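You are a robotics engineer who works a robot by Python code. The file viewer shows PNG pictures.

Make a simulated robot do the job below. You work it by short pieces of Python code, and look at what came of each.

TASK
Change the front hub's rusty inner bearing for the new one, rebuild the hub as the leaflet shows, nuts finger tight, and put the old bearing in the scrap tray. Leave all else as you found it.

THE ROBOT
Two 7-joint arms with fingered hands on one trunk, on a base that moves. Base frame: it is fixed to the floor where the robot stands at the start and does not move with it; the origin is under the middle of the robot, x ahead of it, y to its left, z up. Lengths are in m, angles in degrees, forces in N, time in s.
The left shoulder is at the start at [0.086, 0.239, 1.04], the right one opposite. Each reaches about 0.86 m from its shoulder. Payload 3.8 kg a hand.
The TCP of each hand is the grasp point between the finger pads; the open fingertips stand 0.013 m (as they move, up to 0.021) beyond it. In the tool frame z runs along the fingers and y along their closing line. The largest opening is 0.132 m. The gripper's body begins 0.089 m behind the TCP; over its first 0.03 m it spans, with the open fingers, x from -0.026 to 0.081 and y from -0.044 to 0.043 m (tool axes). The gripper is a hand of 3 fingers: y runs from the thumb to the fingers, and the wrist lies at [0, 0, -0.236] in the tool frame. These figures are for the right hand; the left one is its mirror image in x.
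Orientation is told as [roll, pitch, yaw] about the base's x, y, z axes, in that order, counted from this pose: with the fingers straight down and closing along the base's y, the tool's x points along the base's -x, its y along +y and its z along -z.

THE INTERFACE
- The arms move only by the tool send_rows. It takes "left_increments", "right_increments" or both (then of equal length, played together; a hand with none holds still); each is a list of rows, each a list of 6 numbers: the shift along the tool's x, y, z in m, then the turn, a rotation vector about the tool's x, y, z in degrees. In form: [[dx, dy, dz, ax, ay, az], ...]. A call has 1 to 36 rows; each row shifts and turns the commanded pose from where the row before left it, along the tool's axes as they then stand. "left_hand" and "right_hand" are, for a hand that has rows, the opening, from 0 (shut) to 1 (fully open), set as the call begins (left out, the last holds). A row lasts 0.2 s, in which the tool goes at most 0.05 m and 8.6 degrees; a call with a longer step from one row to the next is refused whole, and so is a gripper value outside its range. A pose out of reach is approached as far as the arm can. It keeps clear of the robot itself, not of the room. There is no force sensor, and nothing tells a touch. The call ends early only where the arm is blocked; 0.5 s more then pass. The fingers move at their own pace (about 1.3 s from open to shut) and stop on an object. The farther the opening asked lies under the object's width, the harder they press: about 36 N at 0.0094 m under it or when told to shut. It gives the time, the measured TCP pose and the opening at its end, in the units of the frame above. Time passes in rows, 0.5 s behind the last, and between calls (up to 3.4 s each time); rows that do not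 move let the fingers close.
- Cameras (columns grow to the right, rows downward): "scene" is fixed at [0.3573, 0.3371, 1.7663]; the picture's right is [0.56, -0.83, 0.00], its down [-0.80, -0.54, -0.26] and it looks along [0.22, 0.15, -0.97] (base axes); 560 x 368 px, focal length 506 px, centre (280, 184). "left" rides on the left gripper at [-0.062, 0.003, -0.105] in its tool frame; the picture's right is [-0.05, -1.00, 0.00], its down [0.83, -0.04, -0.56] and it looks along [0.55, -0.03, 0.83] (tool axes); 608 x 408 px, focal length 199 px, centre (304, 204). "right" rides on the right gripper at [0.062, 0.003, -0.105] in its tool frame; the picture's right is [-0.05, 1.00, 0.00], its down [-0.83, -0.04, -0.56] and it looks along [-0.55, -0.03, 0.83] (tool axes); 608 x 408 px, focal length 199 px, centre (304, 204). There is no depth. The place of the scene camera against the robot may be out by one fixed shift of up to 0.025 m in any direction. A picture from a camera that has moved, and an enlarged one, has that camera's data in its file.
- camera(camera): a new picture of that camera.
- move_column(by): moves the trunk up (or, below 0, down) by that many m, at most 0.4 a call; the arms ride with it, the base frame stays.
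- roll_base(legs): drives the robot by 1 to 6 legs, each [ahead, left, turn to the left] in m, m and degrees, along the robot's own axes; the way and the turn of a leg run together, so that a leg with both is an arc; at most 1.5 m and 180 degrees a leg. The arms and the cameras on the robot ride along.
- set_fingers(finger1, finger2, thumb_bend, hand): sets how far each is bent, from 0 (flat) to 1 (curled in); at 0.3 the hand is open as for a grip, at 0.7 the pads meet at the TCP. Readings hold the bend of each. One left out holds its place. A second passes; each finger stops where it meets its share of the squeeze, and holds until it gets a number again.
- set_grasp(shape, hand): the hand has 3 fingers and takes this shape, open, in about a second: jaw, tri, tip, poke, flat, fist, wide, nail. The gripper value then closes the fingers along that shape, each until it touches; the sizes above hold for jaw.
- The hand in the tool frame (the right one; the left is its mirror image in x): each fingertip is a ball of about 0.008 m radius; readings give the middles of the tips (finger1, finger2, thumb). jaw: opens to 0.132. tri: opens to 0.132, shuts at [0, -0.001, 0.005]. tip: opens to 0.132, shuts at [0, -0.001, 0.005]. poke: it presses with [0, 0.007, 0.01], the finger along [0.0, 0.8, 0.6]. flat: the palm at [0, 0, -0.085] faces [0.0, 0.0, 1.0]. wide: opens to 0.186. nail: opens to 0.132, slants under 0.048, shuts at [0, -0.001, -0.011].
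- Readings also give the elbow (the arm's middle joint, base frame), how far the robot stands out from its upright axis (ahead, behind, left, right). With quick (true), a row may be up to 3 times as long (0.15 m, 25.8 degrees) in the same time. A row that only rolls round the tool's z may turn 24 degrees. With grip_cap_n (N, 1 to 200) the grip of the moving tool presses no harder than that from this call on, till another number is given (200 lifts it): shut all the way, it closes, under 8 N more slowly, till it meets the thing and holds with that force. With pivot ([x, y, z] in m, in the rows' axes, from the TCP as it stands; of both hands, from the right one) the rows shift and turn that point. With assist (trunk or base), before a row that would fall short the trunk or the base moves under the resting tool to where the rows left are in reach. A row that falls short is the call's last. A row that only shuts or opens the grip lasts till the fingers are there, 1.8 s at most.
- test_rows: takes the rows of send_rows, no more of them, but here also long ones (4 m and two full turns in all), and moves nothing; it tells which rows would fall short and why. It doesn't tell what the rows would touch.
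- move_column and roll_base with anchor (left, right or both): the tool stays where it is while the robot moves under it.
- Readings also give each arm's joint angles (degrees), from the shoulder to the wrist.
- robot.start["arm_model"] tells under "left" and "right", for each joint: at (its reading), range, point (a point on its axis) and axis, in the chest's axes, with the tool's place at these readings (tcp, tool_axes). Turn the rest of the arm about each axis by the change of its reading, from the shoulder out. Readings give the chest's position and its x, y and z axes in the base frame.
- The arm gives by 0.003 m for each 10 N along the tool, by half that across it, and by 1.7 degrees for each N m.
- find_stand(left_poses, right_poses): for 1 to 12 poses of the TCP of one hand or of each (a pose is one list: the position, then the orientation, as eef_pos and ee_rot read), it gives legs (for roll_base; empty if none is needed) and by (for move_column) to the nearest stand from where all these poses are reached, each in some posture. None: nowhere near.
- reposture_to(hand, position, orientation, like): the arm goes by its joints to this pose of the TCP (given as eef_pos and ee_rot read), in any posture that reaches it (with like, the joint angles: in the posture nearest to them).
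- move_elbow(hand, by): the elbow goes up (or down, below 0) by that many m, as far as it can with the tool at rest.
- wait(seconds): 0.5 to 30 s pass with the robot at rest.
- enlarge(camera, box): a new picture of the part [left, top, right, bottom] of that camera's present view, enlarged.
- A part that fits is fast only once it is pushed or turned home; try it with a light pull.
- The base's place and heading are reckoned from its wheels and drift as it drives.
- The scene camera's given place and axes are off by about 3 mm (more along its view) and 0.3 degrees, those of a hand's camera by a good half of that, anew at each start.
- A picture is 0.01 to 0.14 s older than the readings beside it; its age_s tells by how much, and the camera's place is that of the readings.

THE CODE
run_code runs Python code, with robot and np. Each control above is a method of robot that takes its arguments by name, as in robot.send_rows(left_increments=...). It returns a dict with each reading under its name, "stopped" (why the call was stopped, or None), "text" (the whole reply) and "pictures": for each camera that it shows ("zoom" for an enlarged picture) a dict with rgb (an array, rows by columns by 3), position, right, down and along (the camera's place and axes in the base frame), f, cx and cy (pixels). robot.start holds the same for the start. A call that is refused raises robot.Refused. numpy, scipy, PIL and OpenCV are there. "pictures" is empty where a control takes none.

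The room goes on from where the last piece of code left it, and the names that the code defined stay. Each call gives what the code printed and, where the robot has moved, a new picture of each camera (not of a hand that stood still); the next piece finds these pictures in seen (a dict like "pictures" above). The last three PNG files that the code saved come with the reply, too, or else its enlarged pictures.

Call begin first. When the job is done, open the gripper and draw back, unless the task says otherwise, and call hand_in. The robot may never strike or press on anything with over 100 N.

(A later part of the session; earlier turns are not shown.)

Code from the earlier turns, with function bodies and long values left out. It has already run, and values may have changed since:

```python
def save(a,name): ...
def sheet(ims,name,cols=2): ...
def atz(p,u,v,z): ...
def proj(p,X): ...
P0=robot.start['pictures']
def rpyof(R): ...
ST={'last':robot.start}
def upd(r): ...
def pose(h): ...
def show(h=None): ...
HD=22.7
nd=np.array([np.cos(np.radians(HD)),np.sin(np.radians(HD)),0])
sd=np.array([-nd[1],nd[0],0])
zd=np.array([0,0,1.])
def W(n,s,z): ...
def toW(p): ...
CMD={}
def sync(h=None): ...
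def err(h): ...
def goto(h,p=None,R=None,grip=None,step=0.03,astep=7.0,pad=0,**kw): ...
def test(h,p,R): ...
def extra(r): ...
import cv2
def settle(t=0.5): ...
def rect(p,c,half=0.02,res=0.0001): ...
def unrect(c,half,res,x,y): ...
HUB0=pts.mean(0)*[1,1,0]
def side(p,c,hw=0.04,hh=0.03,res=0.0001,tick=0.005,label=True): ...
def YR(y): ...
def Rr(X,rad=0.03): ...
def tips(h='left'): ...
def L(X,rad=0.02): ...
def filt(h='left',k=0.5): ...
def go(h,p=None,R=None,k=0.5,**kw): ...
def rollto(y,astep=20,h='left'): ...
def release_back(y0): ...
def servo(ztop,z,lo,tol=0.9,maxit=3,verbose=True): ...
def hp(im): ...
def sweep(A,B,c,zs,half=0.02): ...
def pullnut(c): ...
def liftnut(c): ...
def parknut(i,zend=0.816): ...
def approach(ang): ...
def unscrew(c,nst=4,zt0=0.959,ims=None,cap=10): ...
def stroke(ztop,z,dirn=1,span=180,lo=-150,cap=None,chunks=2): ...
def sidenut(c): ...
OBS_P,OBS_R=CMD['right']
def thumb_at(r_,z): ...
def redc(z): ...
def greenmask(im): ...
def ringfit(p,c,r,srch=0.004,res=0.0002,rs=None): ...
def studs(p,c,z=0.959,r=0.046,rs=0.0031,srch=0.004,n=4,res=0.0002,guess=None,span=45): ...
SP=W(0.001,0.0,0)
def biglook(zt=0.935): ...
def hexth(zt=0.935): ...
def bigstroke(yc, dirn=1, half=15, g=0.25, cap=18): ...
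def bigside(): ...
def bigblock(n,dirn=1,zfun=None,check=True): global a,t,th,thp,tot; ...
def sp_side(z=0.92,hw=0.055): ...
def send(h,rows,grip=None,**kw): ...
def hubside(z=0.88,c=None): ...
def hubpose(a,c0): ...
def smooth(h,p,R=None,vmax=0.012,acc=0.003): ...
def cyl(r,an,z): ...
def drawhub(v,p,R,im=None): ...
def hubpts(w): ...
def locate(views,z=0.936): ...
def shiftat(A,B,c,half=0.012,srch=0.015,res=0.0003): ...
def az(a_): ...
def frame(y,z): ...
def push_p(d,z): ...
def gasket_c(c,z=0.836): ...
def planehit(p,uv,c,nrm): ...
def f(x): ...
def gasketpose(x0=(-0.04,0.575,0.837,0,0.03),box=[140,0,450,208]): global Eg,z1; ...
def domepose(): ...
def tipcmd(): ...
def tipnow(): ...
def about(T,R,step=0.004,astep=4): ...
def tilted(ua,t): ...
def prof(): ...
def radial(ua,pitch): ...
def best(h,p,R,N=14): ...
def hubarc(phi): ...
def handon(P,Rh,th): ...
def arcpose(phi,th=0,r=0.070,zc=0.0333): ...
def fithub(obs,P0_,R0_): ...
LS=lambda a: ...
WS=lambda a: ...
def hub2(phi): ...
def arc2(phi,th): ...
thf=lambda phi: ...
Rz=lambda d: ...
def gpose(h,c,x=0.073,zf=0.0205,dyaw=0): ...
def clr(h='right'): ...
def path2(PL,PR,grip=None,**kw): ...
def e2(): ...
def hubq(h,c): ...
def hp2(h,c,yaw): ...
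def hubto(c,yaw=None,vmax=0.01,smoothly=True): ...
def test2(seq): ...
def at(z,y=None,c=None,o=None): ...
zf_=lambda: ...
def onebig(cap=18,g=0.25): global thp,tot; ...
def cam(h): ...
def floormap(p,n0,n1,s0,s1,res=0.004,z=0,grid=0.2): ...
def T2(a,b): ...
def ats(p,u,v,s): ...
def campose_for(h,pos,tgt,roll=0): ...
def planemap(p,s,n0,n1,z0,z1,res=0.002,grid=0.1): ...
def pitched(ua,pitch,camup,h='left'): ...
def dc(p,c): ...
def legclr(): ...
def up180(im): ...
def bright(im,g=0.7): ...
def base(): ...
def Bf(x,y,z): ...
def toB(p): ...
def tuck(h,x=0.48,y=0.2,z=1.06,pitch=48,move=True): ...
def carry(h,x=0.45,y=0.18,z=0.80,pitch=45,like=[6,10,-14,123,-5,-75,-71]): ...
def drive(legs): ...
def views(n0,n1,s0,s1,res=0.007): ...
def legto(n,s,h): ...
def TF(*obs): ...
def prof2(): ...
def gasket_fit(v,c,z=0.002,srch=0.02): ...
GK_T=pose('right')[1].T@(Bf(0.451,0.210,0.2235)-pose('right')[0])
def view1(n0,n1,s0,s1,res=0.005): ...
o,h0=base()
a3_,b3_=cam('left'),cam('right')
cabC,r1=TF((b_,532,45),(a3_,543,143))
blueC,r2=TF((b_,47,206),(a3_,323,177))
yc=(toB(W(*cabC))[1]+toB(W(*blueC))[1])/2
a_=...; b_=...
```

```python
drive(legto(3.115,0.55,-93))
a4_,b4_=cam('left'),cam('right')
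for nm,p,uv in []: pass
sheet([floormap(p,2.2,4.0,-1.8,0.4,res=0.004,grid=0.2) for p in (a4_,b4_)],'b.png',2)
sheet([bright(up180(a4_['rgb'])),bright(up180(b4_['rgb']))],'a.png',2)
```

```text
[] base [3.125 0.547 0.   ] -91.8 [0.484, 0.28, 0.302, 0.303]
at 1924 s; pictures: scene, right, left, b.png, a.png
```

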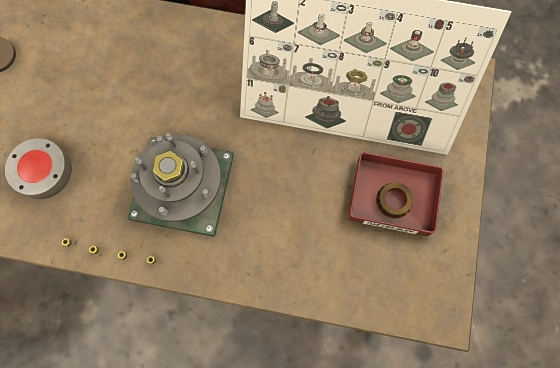

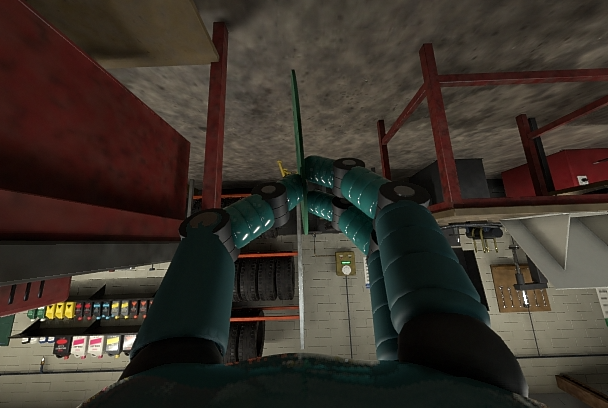

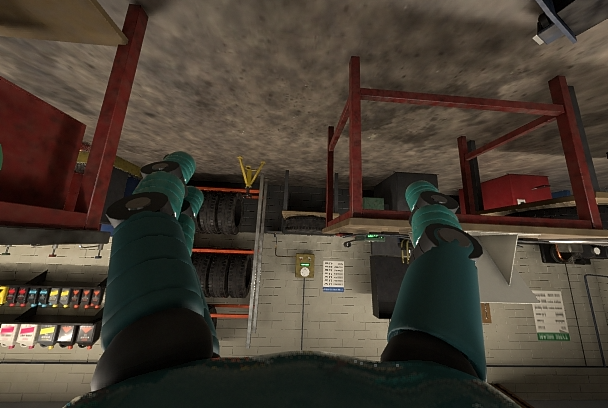

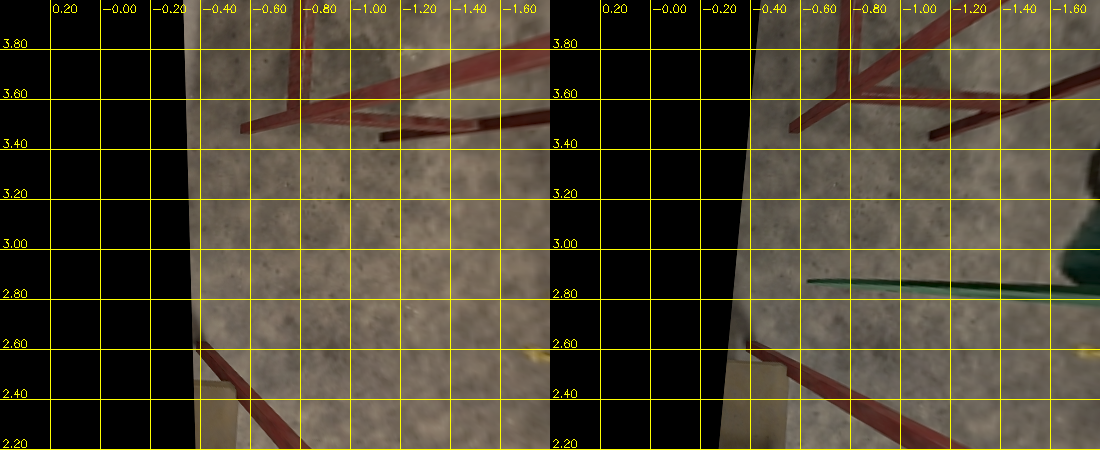

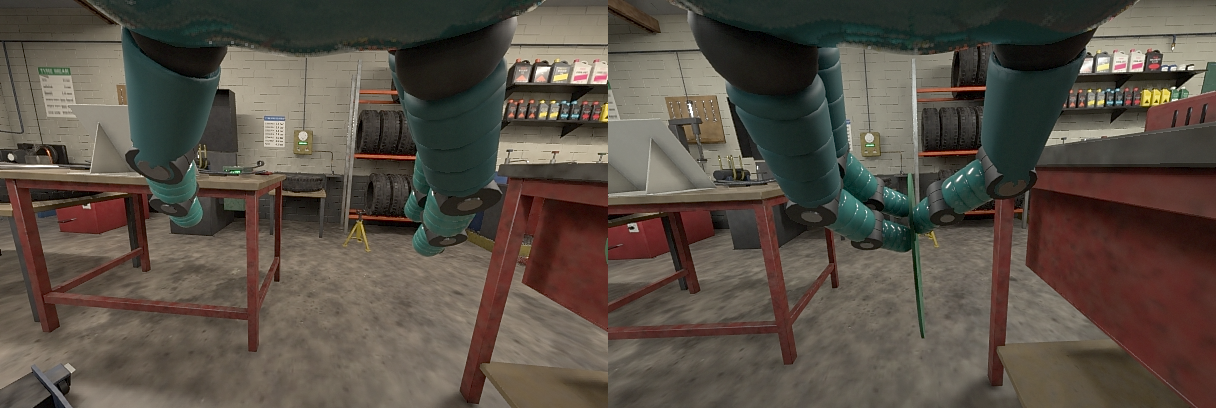

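```python
drive([[0,0,-1.7]]); drive(legto(3.075,-0.2,-93.5)[:1]); drive(legto(3.03,-0.97,-93.5)[:1])
drive(legto(2.25,-0.98,177))
a_,b_=views(-1.2,1.8,-2.2,0.2,0.005)
```

```text
[] base [3.124 0.544 0.   ] -93.4 [0.484, 0.28, 0.302, 0.303]
[] base [ 3.072 -0.195  0.   ] -94.4 [0.484, 0.28, 0.302, 0.303]
[] base [ 3.023 -0.993  0.   ] -94.5 [0.483, 0.28, 0.302, 0.303]
[] base [ 2.25  -0.977  0.   ] -180.1 [0.484, 0.28, 0.302, 0.303]
at 1944 s; pictures: scene, right, left, a.png, b.png
```

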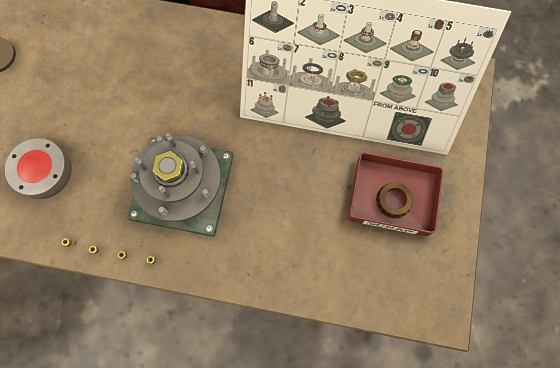

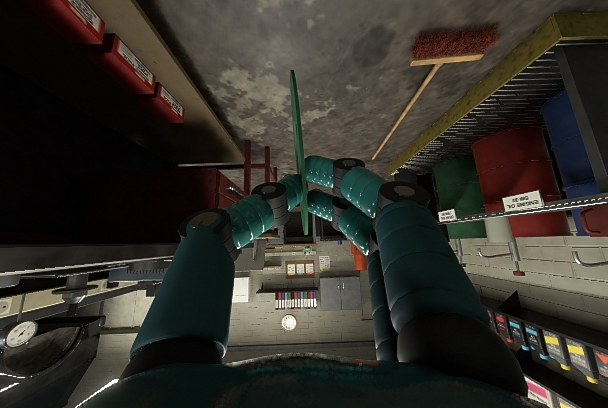

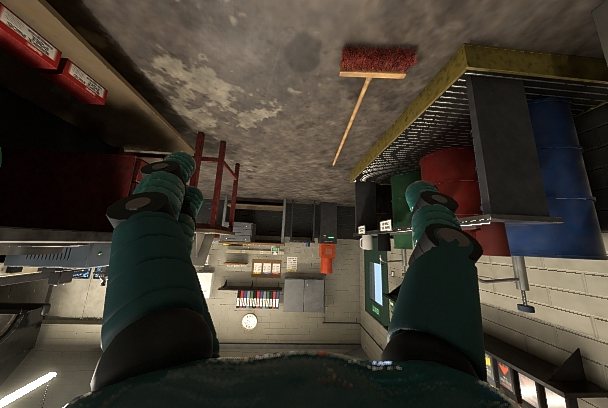

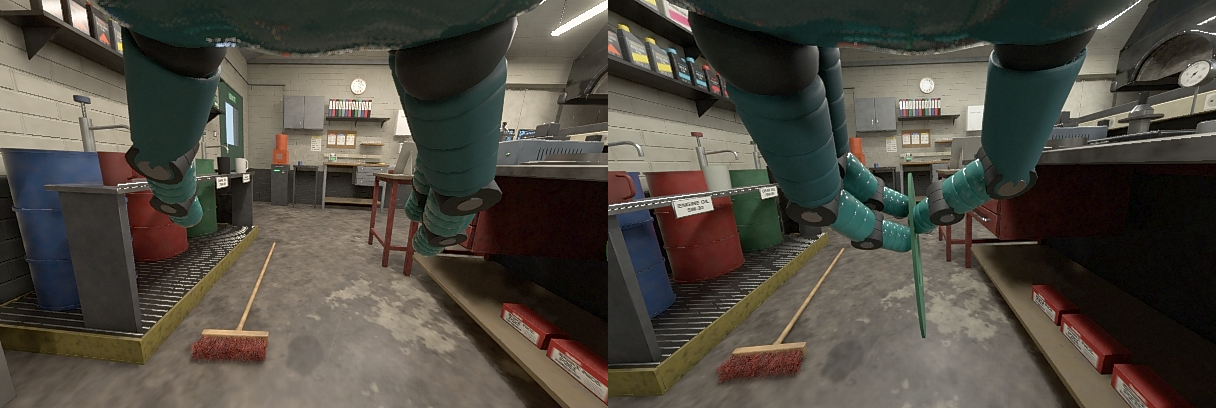

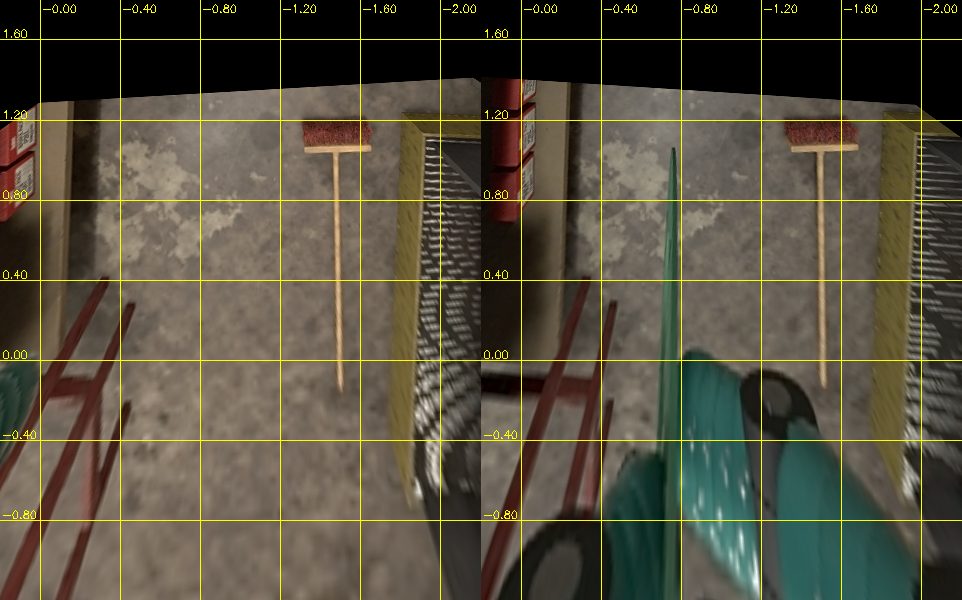

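```python
drive(legto(2.1,-0.96,178)); drive(legto(0.75,-0.92,178)); a5_=cam('left')
print(toW(atz(a5_,304,204,0)))
save(floormap(a5_,-2.4,0.4,-2.2,0.4,res=0.005,grid=0.2),'c.png')
```

```text
[] base [ 2.096 -0.964  0.   ] -182.0 [0.483, 0.28, 0.303, 0.303]
[] base [ 0.791 -0.91   0.   ] -183.2 [0.483, 0.28, 0.302, 0.303]
[-3.8781 -0.9148 -0.    ]
at 1953 s; pictures: scene, right, left, c.png
```

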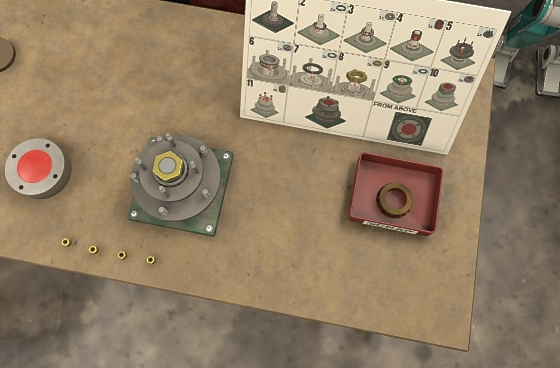

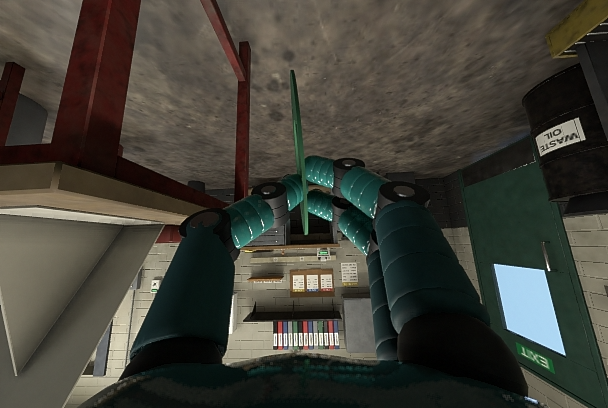

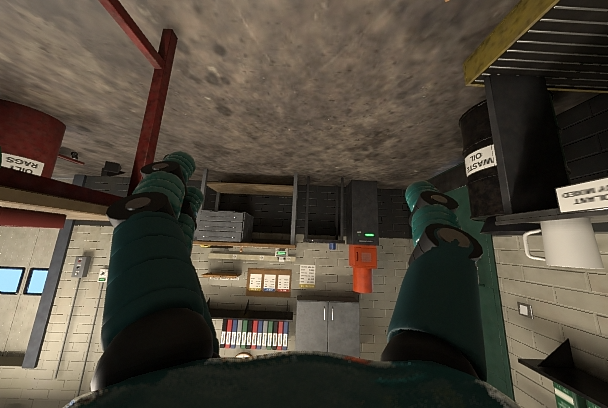

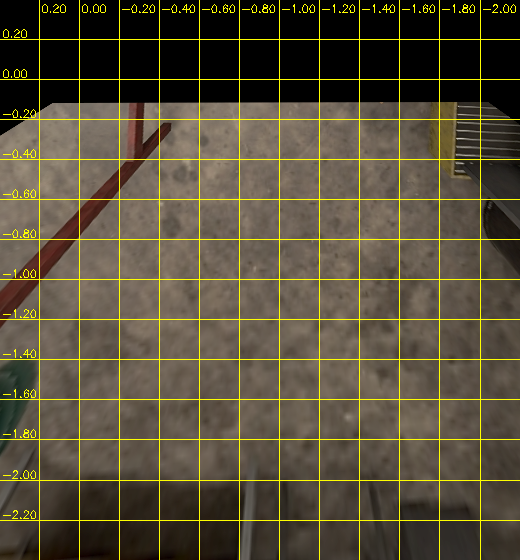

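```python
drive(legto(-0.6,-0.885,177)[:1]); drive(legto(-1.0,-0.87,177)[:1]); drive([[0,0,-179]])
drive(legto(-0.99,0.10,-2.5))
a_,b_=cam('left'),cam('right')
sheet([bright(up180(a_['rgb'])),bright(up180(b_['rgb']))],'a.png',2)
```

```text
[] base [-0.603 -0.861  0.   ] -183.5 [0.484, 0.28, 0.302, 0.303]
[] base [-1.006 -0.873  0.   ] -184.2 [0.484, 0.28, 0.303, 0.303]
[] base [-1.003 -0.867  0.   ] 1.4 [0.484, 0.28, 0.302, 0.303]
[] base [-0.986  0.081  0.   ] -2.9 [0.484, 0.28, 0.302, 0.303]
at 1980 s; pictures: scene, right, left, a.png
```

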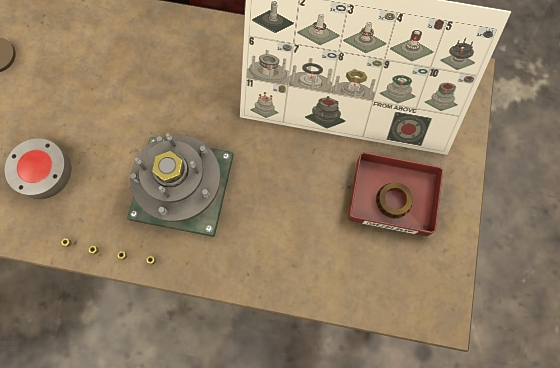

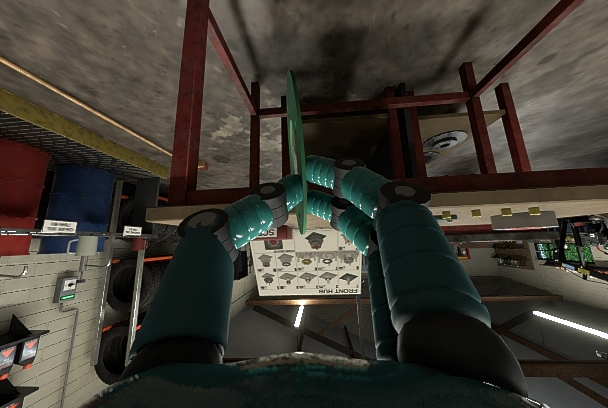

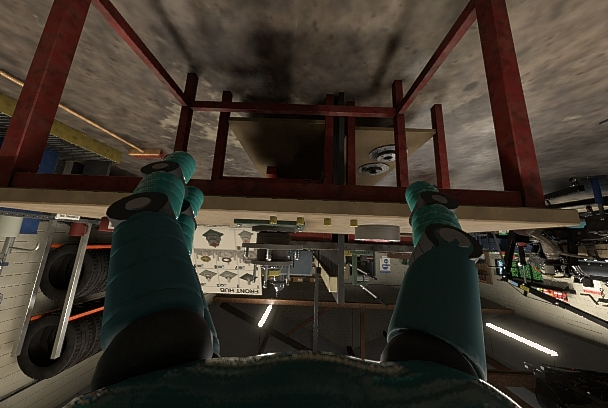

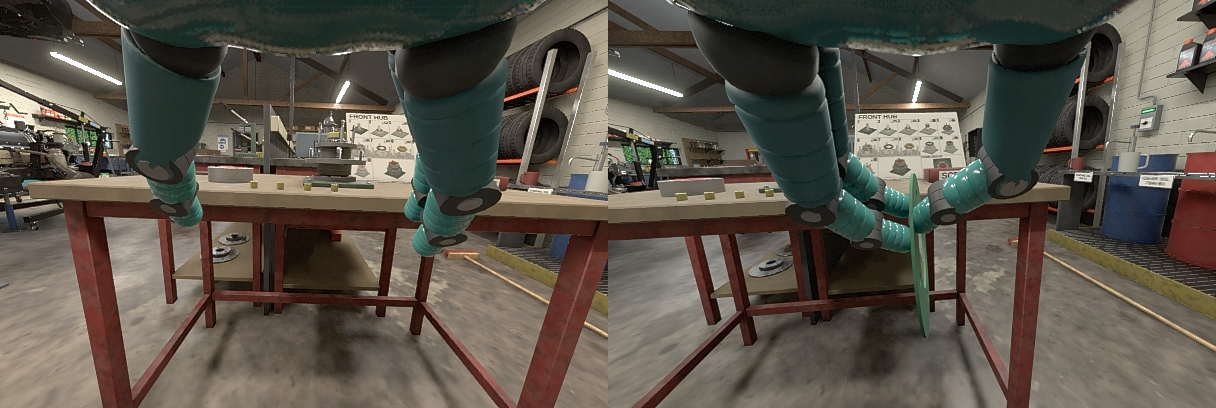

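```python
o,h0=base()
RGk=radial(h0-105,0); p_=Bf(0.44,-0.16,1.06)
print(test('right',Bf(0.44,-0.2,1.0),radial(h0+180,20))[:200]); print(best('right',p_,RGk,10))
smooth('right',Bf(0.46,-0.2,1.0),radial(h0+180,15),vmax=0.025); filt('right'); show('right')
print(test('right',p_,RGk)[:200])
p2_=Bf(0.45,0.2,1.05)
go('left',Bf(0.47,0.22,1.0),step=0.035)
r=upd(robot.reposture_to(hand='left',position=p2_.tolist(),orientation=list(map(float,rpyof(YR(h0)))),like=[105,65,-80,100,-75,88,-30])); sync('left'); show('left')
```

```text
right hand would fall short: row 7, 8 (row 7: joint 4 at its end (1 is at the shoulder); short by 0.003 m and 1.0 degrees; the last pose is in reach with the trunk moved by -0.3 m; with assist the rob
[(36, [21, 43, 2, 108, -58, 60, -60], [-0.9, -0.38, 0.95]), (35, [21, 53, -6, 109, -47, 52, -68], [-0.9, -0.41, 0.99])]
right [0.0375, 0.3071, 0.9993] [-75.2, -0.1, 109.8] w 0.0011 j [18.0, 37.7, -28.0, 143.2, -16.4, -76.1, -129.4] el [-0.2309, -0.0288, 0.9215]
every row is in reach
right fingertips at the last pose, as now bent (base frame): [[0.017, 0.342, 1.052], [-0.006, 0.34, 1.054], [0.006, 0.339, 1.066]]
left [-0.1072, 0.6787, 1.0488] [0.1, -0.2, 19.9] w 0.1312 j [103.8, 67.6, -80.3, 103.3, -74.1, 88.3, -32.4] el [-0.3594, 0.8402, 1.2858]
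at 1993 s; pictures: scene, right, left
```

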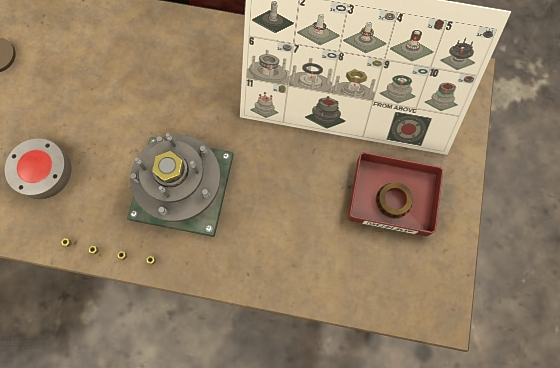

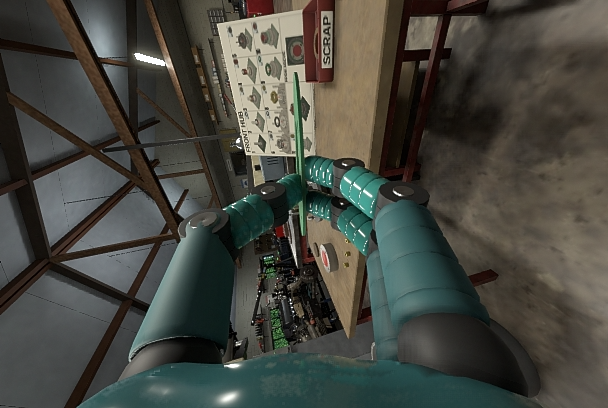

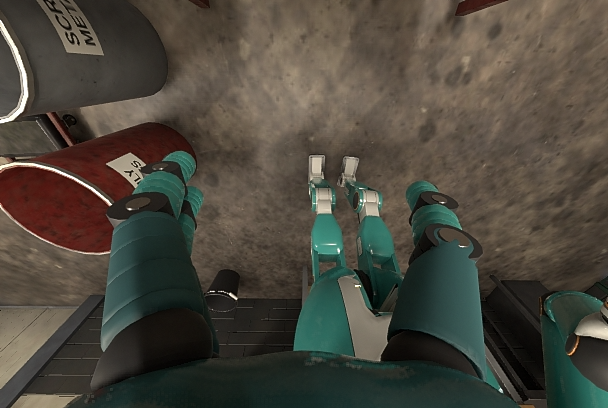

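```python
smooth('right',p_,RGk,vmax=0.025); filt('right')
A1=toW(atz(a_,608-210,408-327,0)); A2=toW(atz(a_,608-416,408-334,0)); print(A1,A2,TF((a_,254,185),(b_,73,197)))
ORIG=dict(HUB0=HUB0.copy(),HD=HD,nd=nd.copy(),sd=sd.copy(),SP=SP.copy(),OBS_P=OBS_P.copy(),OBS_R=OBS_R.copy(),OBSW=toW(OBS_P))
def reframe(c,dh):
    """c: world point of the spindle axis; dh: change of heading"""
    global HUB0,HD,nd,sd,SP,OBS_P,OBS_R
    HD=HD+dh; nd=np.array([np.cos(np.radians(HD)),np.sin(np.radians(HD)),0]); sd=np.array([-nd[1],nd[0],0])
    SP=np.r_[c[:2],0.]; HUB0=SP-0.001*nd; OBS_P=W(*ORIG['OBSW']); OBS_R=Rz(HD-ORIG['HD'])@ORIG['OBS_R']
dh=np.degrees(np.arctan2(-(A1[0]-A2[0]),A1[1]-A2[1])); mid=(A1+A2)/2; print(dh,mid)
c=W(mid[0],mid[1],0)-az(dh)*0.325; reframe(c,dh); print('base',toW(base()[0]),base()[1])
```

```text
[0.264  0.6655 0.    ] [ 0.2404 -0.4138  0.    ] (array([-0.237,  0.316,  0.806]), [0.0008, 0.0008])
-1.253610995845259 [0.2522 0.1258 0.    ]
base [-0.9108 -0.0724  0.    ] -1.646389004154738
at 1997 s; pictures: scene, right
```

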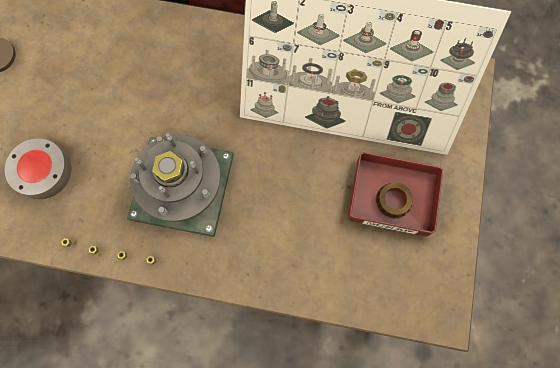

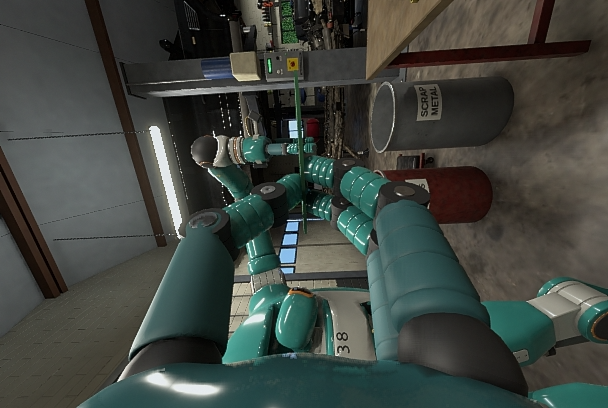

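```python
drive(legto(-0.52,-0.075,0))
print(toW(pose('left')[0]),toW(pose('right')[0]))
go('right',W(-0.10,-0.27,1.05),radial(-115,0))
go('left',SP+zd*1.03,YR(0)); settle()
v=L(SP+zd*0.88,0.14)
sheet([rect(v,SP+zd*0.936,0.05,0.0002),rect(v,SP+zd*0.812,0.125,0.0005)],'a.png',2)
```

```text
[] base [-0.531 -0.079  0.   ] -0.9 [0.539, 0.28, 0.509, 0.609]
[-0.0769  0.115   1.0496] [-0.0901 -0.2462  1.0615]
at 2004 s; pictures: scene, right, left, a.png
```

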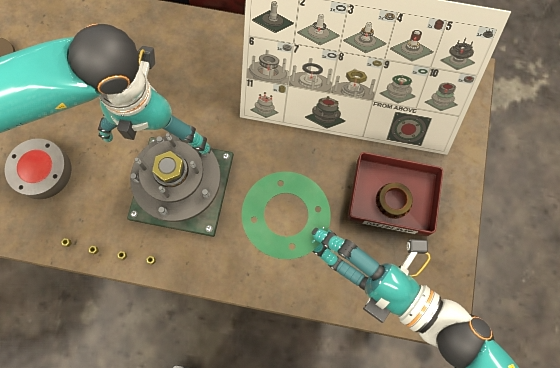

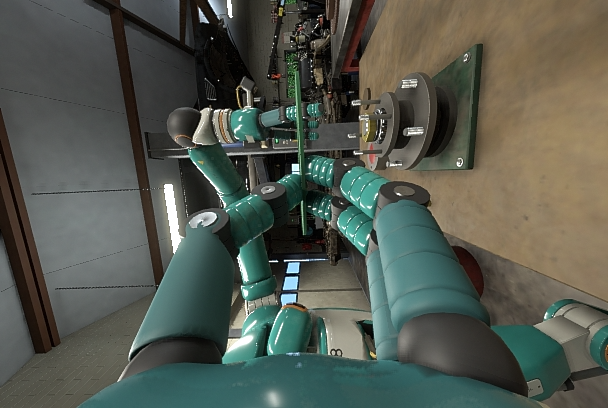

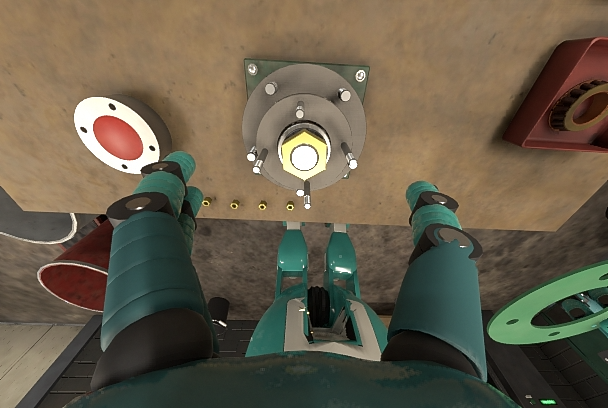

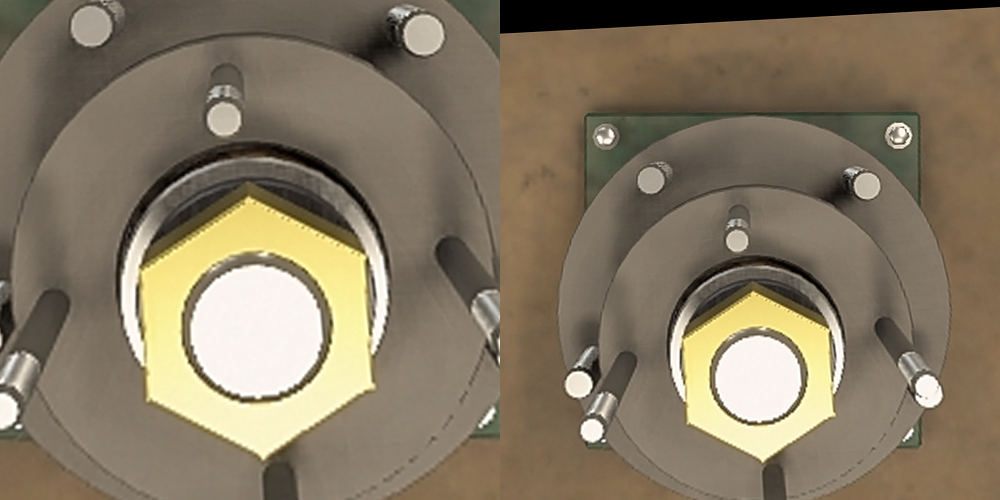

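```python
reframe(SP-0.0162*nd-0.0015*sd,0)
go('left',SP+zd*1.0,YR(0)); settle(); res_=[]
for y in [0,90,180]:
    if y: rollto(y); go('left',SP+zd*1.0,YR(y)); settle()
    v=L(SP+zd*0.95,0.07); c,an,sc=studs(v,SP); Y,s2,_=ringfit(v,SP+zd*0.936,0.013); print(y,toW(c)*1000,an,round(sc,2),toW(Y)*1000,round(s2,2)); res_.append((c,Y,an))
cm=np.mean([r_[1] for r_ in res_],0); reframe(cm,0); STUD=float(np.mean([r_[2] for r_ in res_])); print(STUD,toW(base()[0]),base()[1])
S0=ORIG.setdefault('scene',dict(P0['scene'])); Q=Rz(HD-ORIG['HD']); P0['scene']=dict(S0,position=SP+Q@(S0['position']-ORIG['SP']),right=Q@S0['right'],down=Q@S0['down'],along=Q@S0['along'])
rollto(90); show('left')
```

```text
0 [  2.6   0.8 959. ] 7.5 0.88 [  1.7   0.5 936. ] 4.02
90 [  3.2   0.4 959. ] 7.5 0.92 [  2.9  -0.1 936. ] 3.7
180 [  3.2   0.6 959. ] 7.5 0.62 [  3.1   0.3 936. ] 3.03
7.5 [-0.5164 -0.0773  0.    ] -0.9463890041547387
left [0.3446, 0.7333, 0.9997] [0.1, 0.2, 111.5] w 0.1312 j [106.3, 43.7, -88.2, 81.3, -74.3, 81.9, 58.7] el [0.0966, 0.8887, 1.2717]
at 2011 s; pictures: scene, left, 2097_zoom.png, 2101_zoom.png, 2105_zoom.png
```

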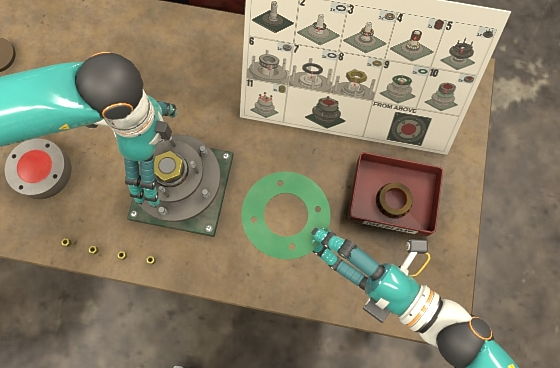

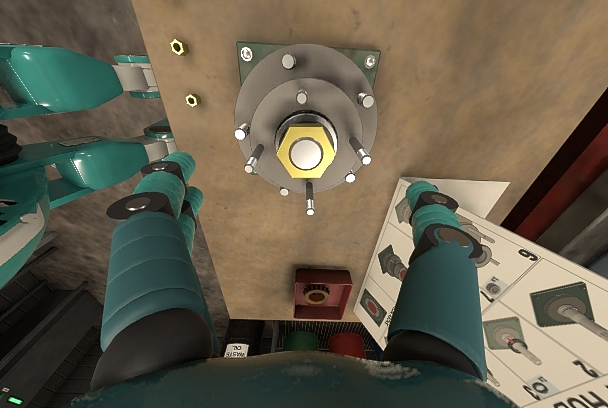

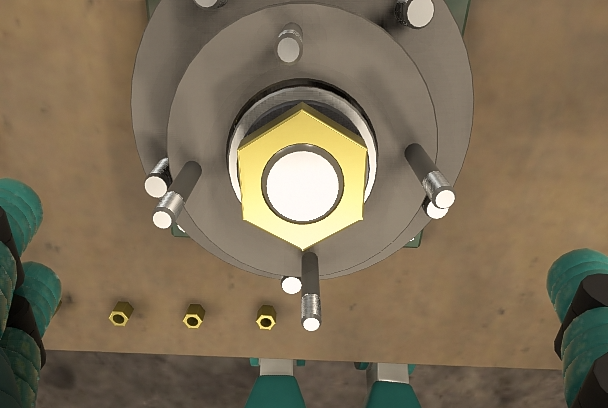

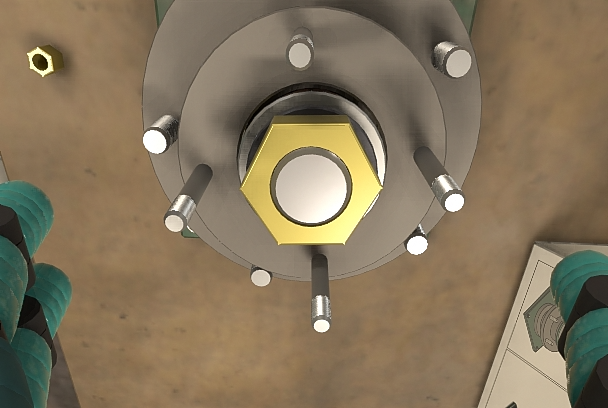

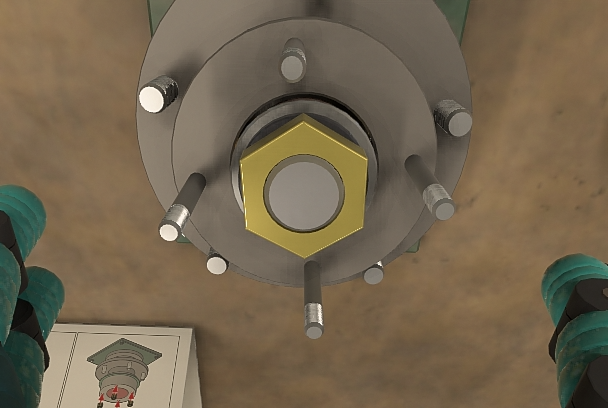

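```python
go('left',SP+zd*1.05,YR(52.5))
UG=STUD-135; RGk=radial(UG,0)
def gk_tcp(c,R): return c-R@GK_T
p_=gk_tcp(SP+zd*0.976,RGk); print(test('right',p_,RGk)[:200])
go('right',gk_tcp(SP+az(UG)*0.14+zd*0.98,RGk),RGk,step=0.025); go('right',p_,RGk,step=0.015); go('right',p_,RGk); settle(); show('right')
v=L(SP+zd*0.976,0.08); w=Rr(SP+zd*0.965,0.08)
def gholes(v,z):
    c,an,sc=studs(v,SP,z=z,rs=0.005,srch=0.008,guess=STUD,span=12); return c,an,sc
for z in [0.972,0.977,0.982]:
    c,an,sc=gholes(v,z); print(z,(toW(c)*1000).round(1),an,round(sc,2))
sheet([rect(v,SP+zd*0.977,0.07,0.00028),side(w,SP+zd*0.965,0.08,0.04,0.00025,0.005)],'a.png',2)
```

```text
every row is in reach
right fingertips at the last pose, as now bent (base frame): [[0.346, 0.683, 0.968], [0.323, 0.69, 0.968], [0.334, 0.685, 0.981]]
right [0.3329, 0.6821, 0.9759] [-89.9, -0.1, 164.1] w 0.0015 j [35.2, 36.2, -45.3, 112.0, 10.4, -12.3, -146.4] el [0.1999, 0.1646, 0.9446]
0.972 [  0.6   4.2 972. ] 10.25 0.24
0.977 [  2.    4.6 977. ] 9.0 0.28
0.982 [  5.    1.8 982. ] 3.25 0.12
at 2019 s; pictures: scene, right, left, a.png
```

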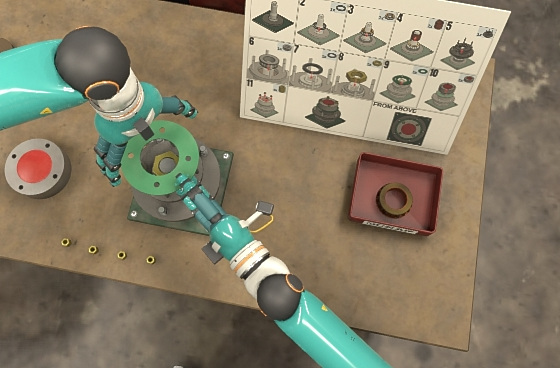

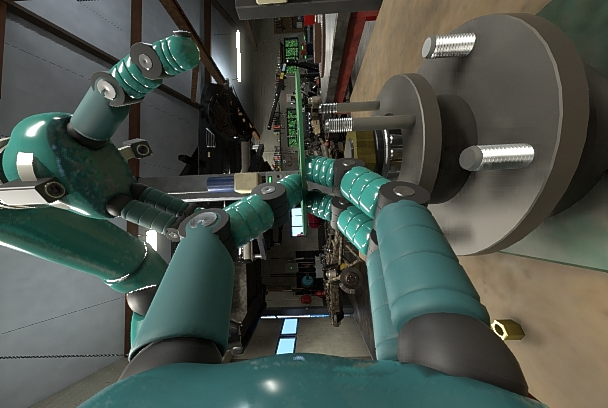

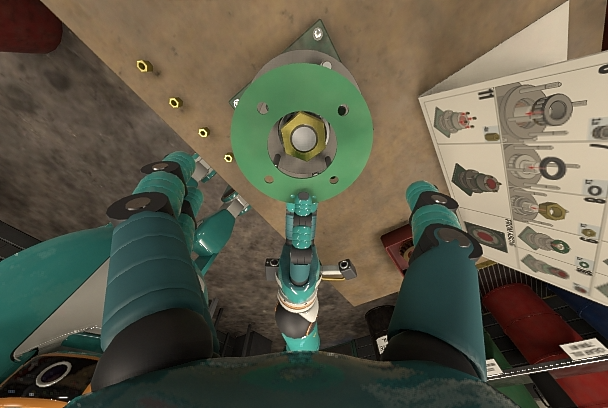

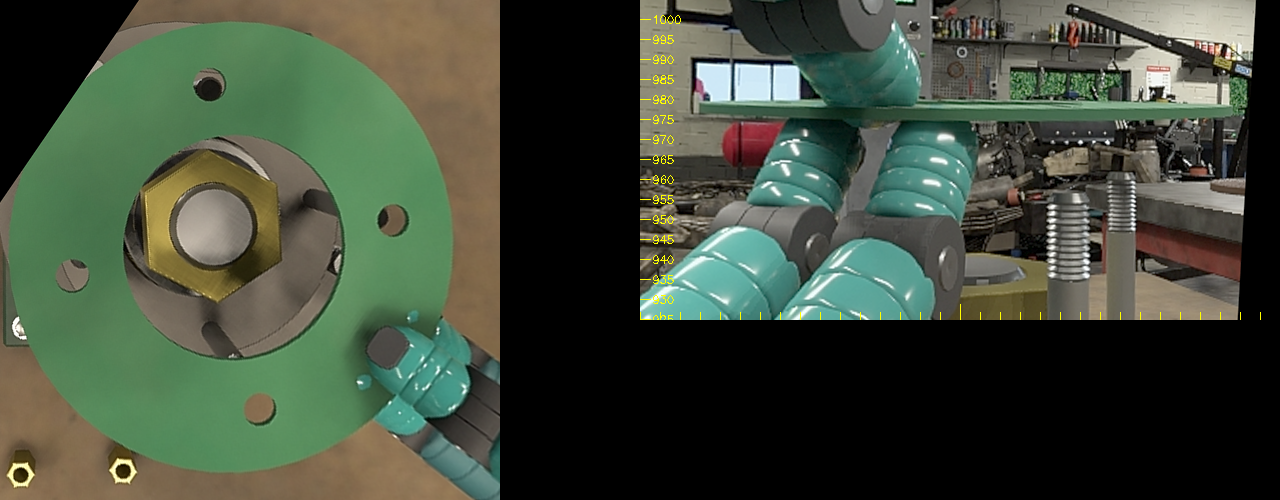

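```python
def holes_fit(v,z,c0,an0):
    pts=[]
    for k in range(4):
        g=np.r_[(c0+az(an0+90*k)*0.046)[:2],z]; im=rect(v,g,0.009,0.0001).astype(float)
        m=((im[...,1]>im[...,0]*1.15+3)&(im[...,1]>im[...,2]*1.05)).astype(np.uint8); m=cv2.morphologyEx(1-m,cv2.MORPH_OPEN,np.ones((5,5),np.uint8))
        n,lab,st,cen=cv2.connectedComponentsWithStats(m); i=1+np.argmax(st[1:,4]); pts.append(unrect(g,0.009,0.0001,*cen[i]))
    P=np.array(pts); c=P.mean(0); an=np.mean([(np.degrees(np.arctan2((p-c)@sd,(p-c)@nd))-90*k-an0+180)%360-180 for k,p in enumerate(P)])+an0
    return c,an,np.linalg.norm(P-c,axis=1).mean()
def gk_servo(z,c0,an0,zhand):
    v=L(SP+zd*z,0.08); c,an,rr=holes_fit(v,z,c0,an0); Y,s2,_=ringfit(v,SP+zd*0.936,0.013)
    print('holes',(toW(c)*1000).round(1),round(an,1),round(rr*1000,1),'spindle',(toW(Y)*1000).round(1),round(s2,1)); return c,an,Y,v
c,an,Y,v=gk_servo(0.9775,SP+sd*0.0045,9.4,0)
def gk_move(c,an,tgt,dz):
    p0,R0_=CMD['right']; Q=Rz(STUD-an); p=Q@(p0-c)+c; p[:2]+=(tgt-c)[:2]; p[2]+=dz; goto('right',p,Q@R0_,step=0.004)
gk_move(c,an,(SP+Y)/2,-0.011); settle()
c,an,Y,v=gk_servo(0.9665,SP,STUD,0); w=Rr(SP+zd*0.96,0.08)
sheet([rect(v,SP+zd*0.9665,0.07,0.00028),side(w,SP+zd*0.96,0.08,0.04,0.00025,0.005)],'a.png',2)
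```

```text
holes [  1.9   4.8 977.5] 9.3 45.6 spindle [  0.9   0.3 936. ] 3.2
holes [  0.5   1.1 966.5] 7.5 45.4 spindle [  0.9   0.3 936. ] 3.4
at 2020 s; pictures: scene, right, a.png
```

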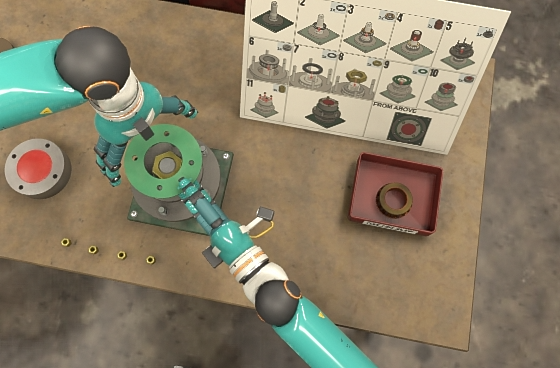

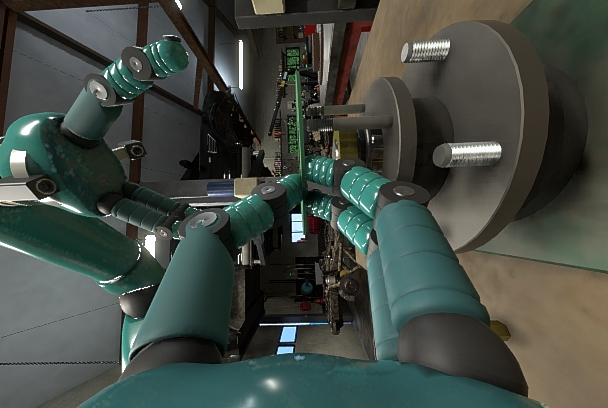

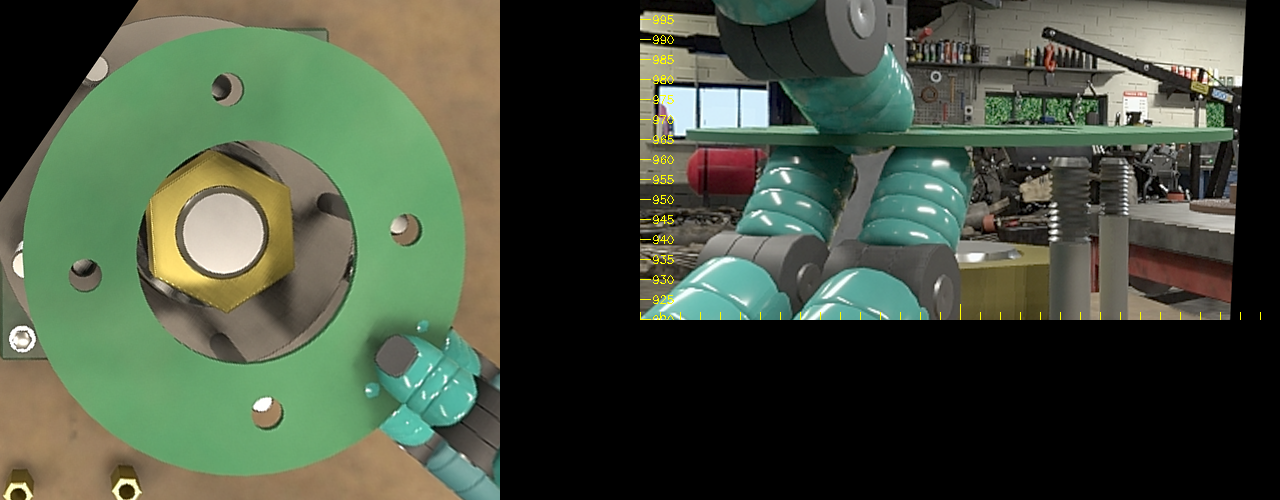

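```python
gk_move(c,an,Y,-0.003); goto('right',CMD['right'][0]-zd*0.009,step=0.002); settle(); print(err('right'))
v=L(SP+zd*0.955,0.08); w=Rr(SP+zd*0.95,0.08)
sheet([rect(v,SP+zd*0.955,0.07,0.00028),side(w,SP+zd*0.95,0.08,0.04,0.00025,0.005)],'a.png',2)
```

```text
(array([-0.4985,  0.6729, -0.2641]), array([ 0.2575, -0.3445,  0.1824]))
at 2022 s; pictures: scene, right, a.png
```

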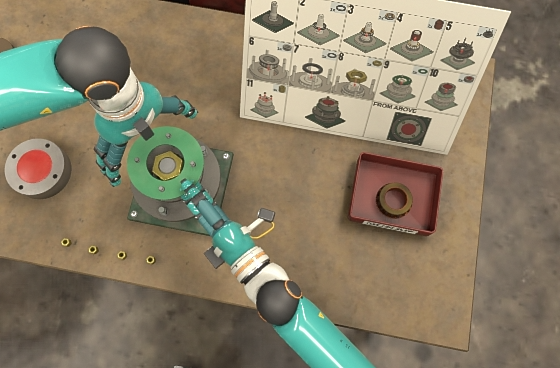

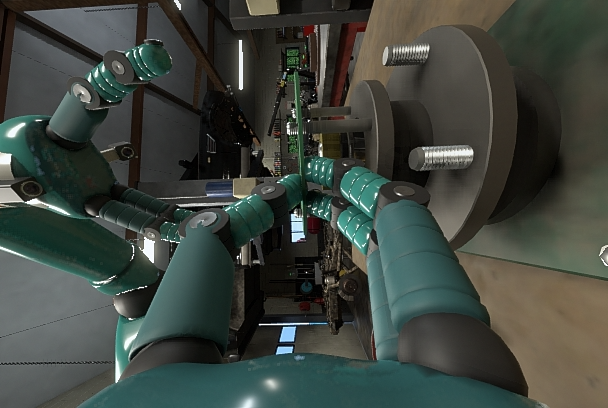

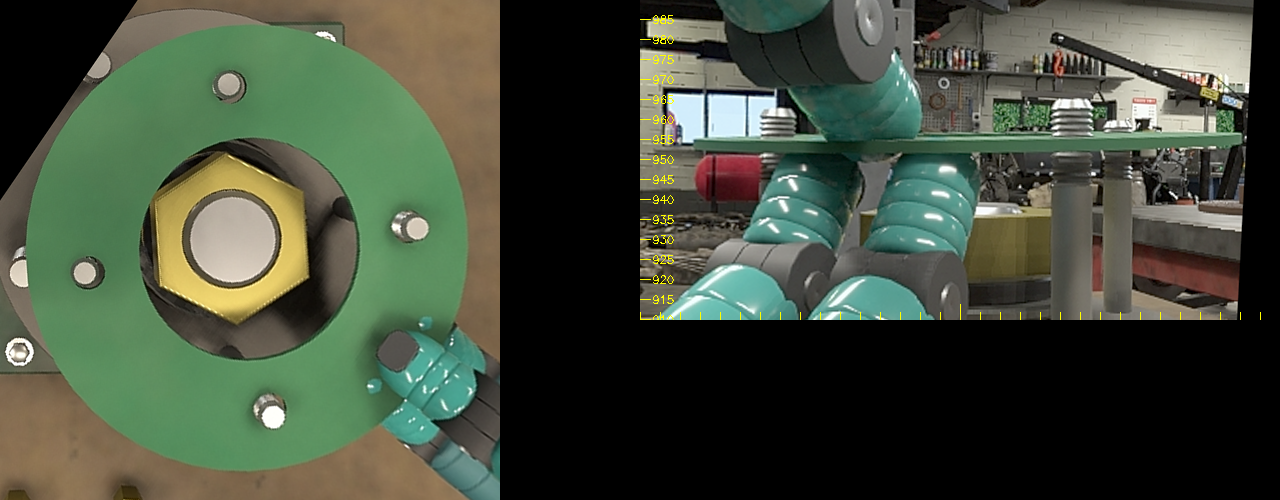

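```python
goto('right',CMD['right'][0]-zd*0.016,step=0.003); print(err('right'))
a=side(Rr(SP+zd*0.93,0.08),SP+zd*0.93,0.08,0.04,0.00025,0.005)
go('right',grip=0.07,pad=1,grip_cap_n=20)
go('right',CMD['right'][0]+az(UG)*0.04,step=0.02); go('right',CMD['right'][0]+az(UG)*0.05+zd*0.01,step=0.03); settle(0.7)
v=L(SP+zd*0.91,0.08); w=Rr(SP+zd*0.92,0.08)
sheet([a,side(w,SP+zd*0.92,0.08,0.04,0.00025,0.005),v['rgb']],'a.png',2)
```

```text
(array([ 0.7015,  1.7729, -0.2641]), array([ 0.2575, -0.3445,  0.1824]))
at 2028 s; pictures: scene, right, a.png
```

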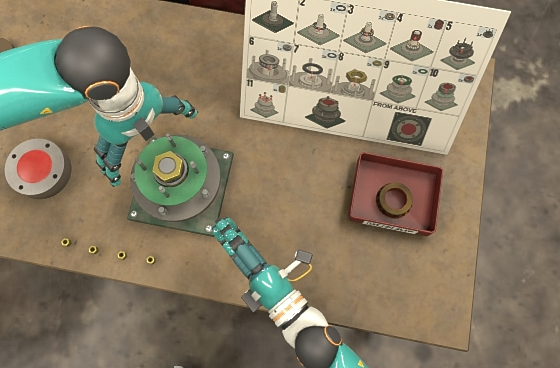

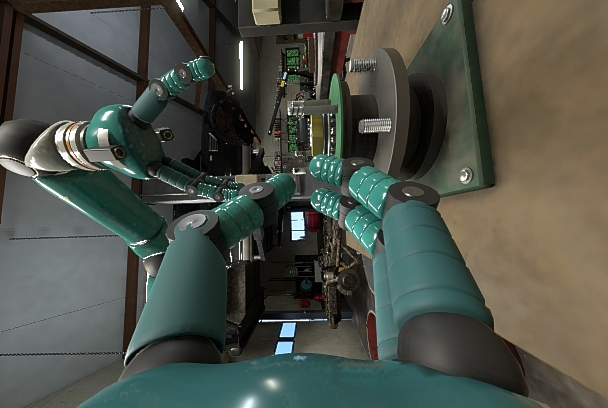

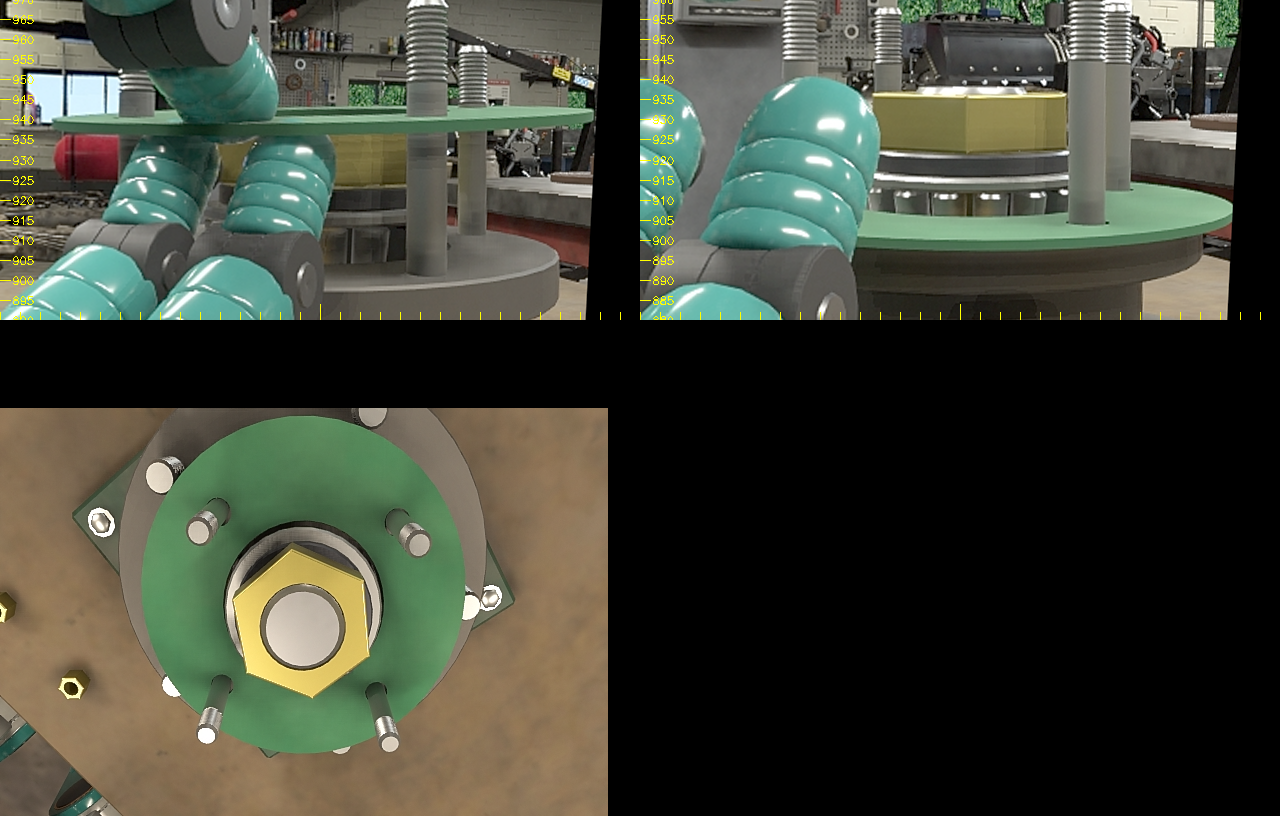

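```python
go('right',W(-0.09,-0.19,1.0),radial(-110,20),grip=1.0); print(test('right',OBS_P,OBS_R)[:150]); go('right',OBS_P,OBS_R); go('right',OBS_P,OBS_R); show('right')
gs=side(Rr(SP+zd*0.91,0.07),SP+zd*0.915,0.075,0.055,0.00025,0.005)
CP=W(-0.03,0.27,0)
go('left',CP+zd*1.03,YR(0),step=0.04); go('left',CP+zd*0.90,YR(0)); settle()
v=L(CP+zd*0.838,0.07); Y,s2,im=ringfit(v,CP+zd*0.838,0.056,srch=0.012,res=0.0003,rs=[0.056,0.031]); print(toW(Y),s2)
for z in [0.836,0.838,0.840]:
    c,an,sc=studs(v,Y,z=z,rs=0.0046,srch=0.004); print(z,toW(c),an,round(sc,2))
sheet([gs,rect(v,Y,0.065,0.0003)],'a.png',2)
```

```text
every row is in reach
right fingertips at the last pose, as now bent (base frame): [[0.291, 0.544, 0.973], [0.29, 0.56, 0.991], [0.438, 0.568, 0.983]]
right [0.365, 0.557, 0.987] [0.0, -46.3, 96.4] w 0.1309 j [129.4, 57.4, -143.7, 109.3, 33.7, 21.9, -26.5] el [0.275, 0.2147, 1.3666]
[-0.0225  0.2769  0.838 ] 2.516902446746826
0.836 [-0.0243  0.2761  0.836 ] 75.75 1.27
0.838 [-0.0237  0.2755  0.838 ] 75.75 0.49
0.84 [-0.0207  0.2797  0.84  ] 80.75 0.4
at 2037 s; pictures: scene, right, left, a.png
```

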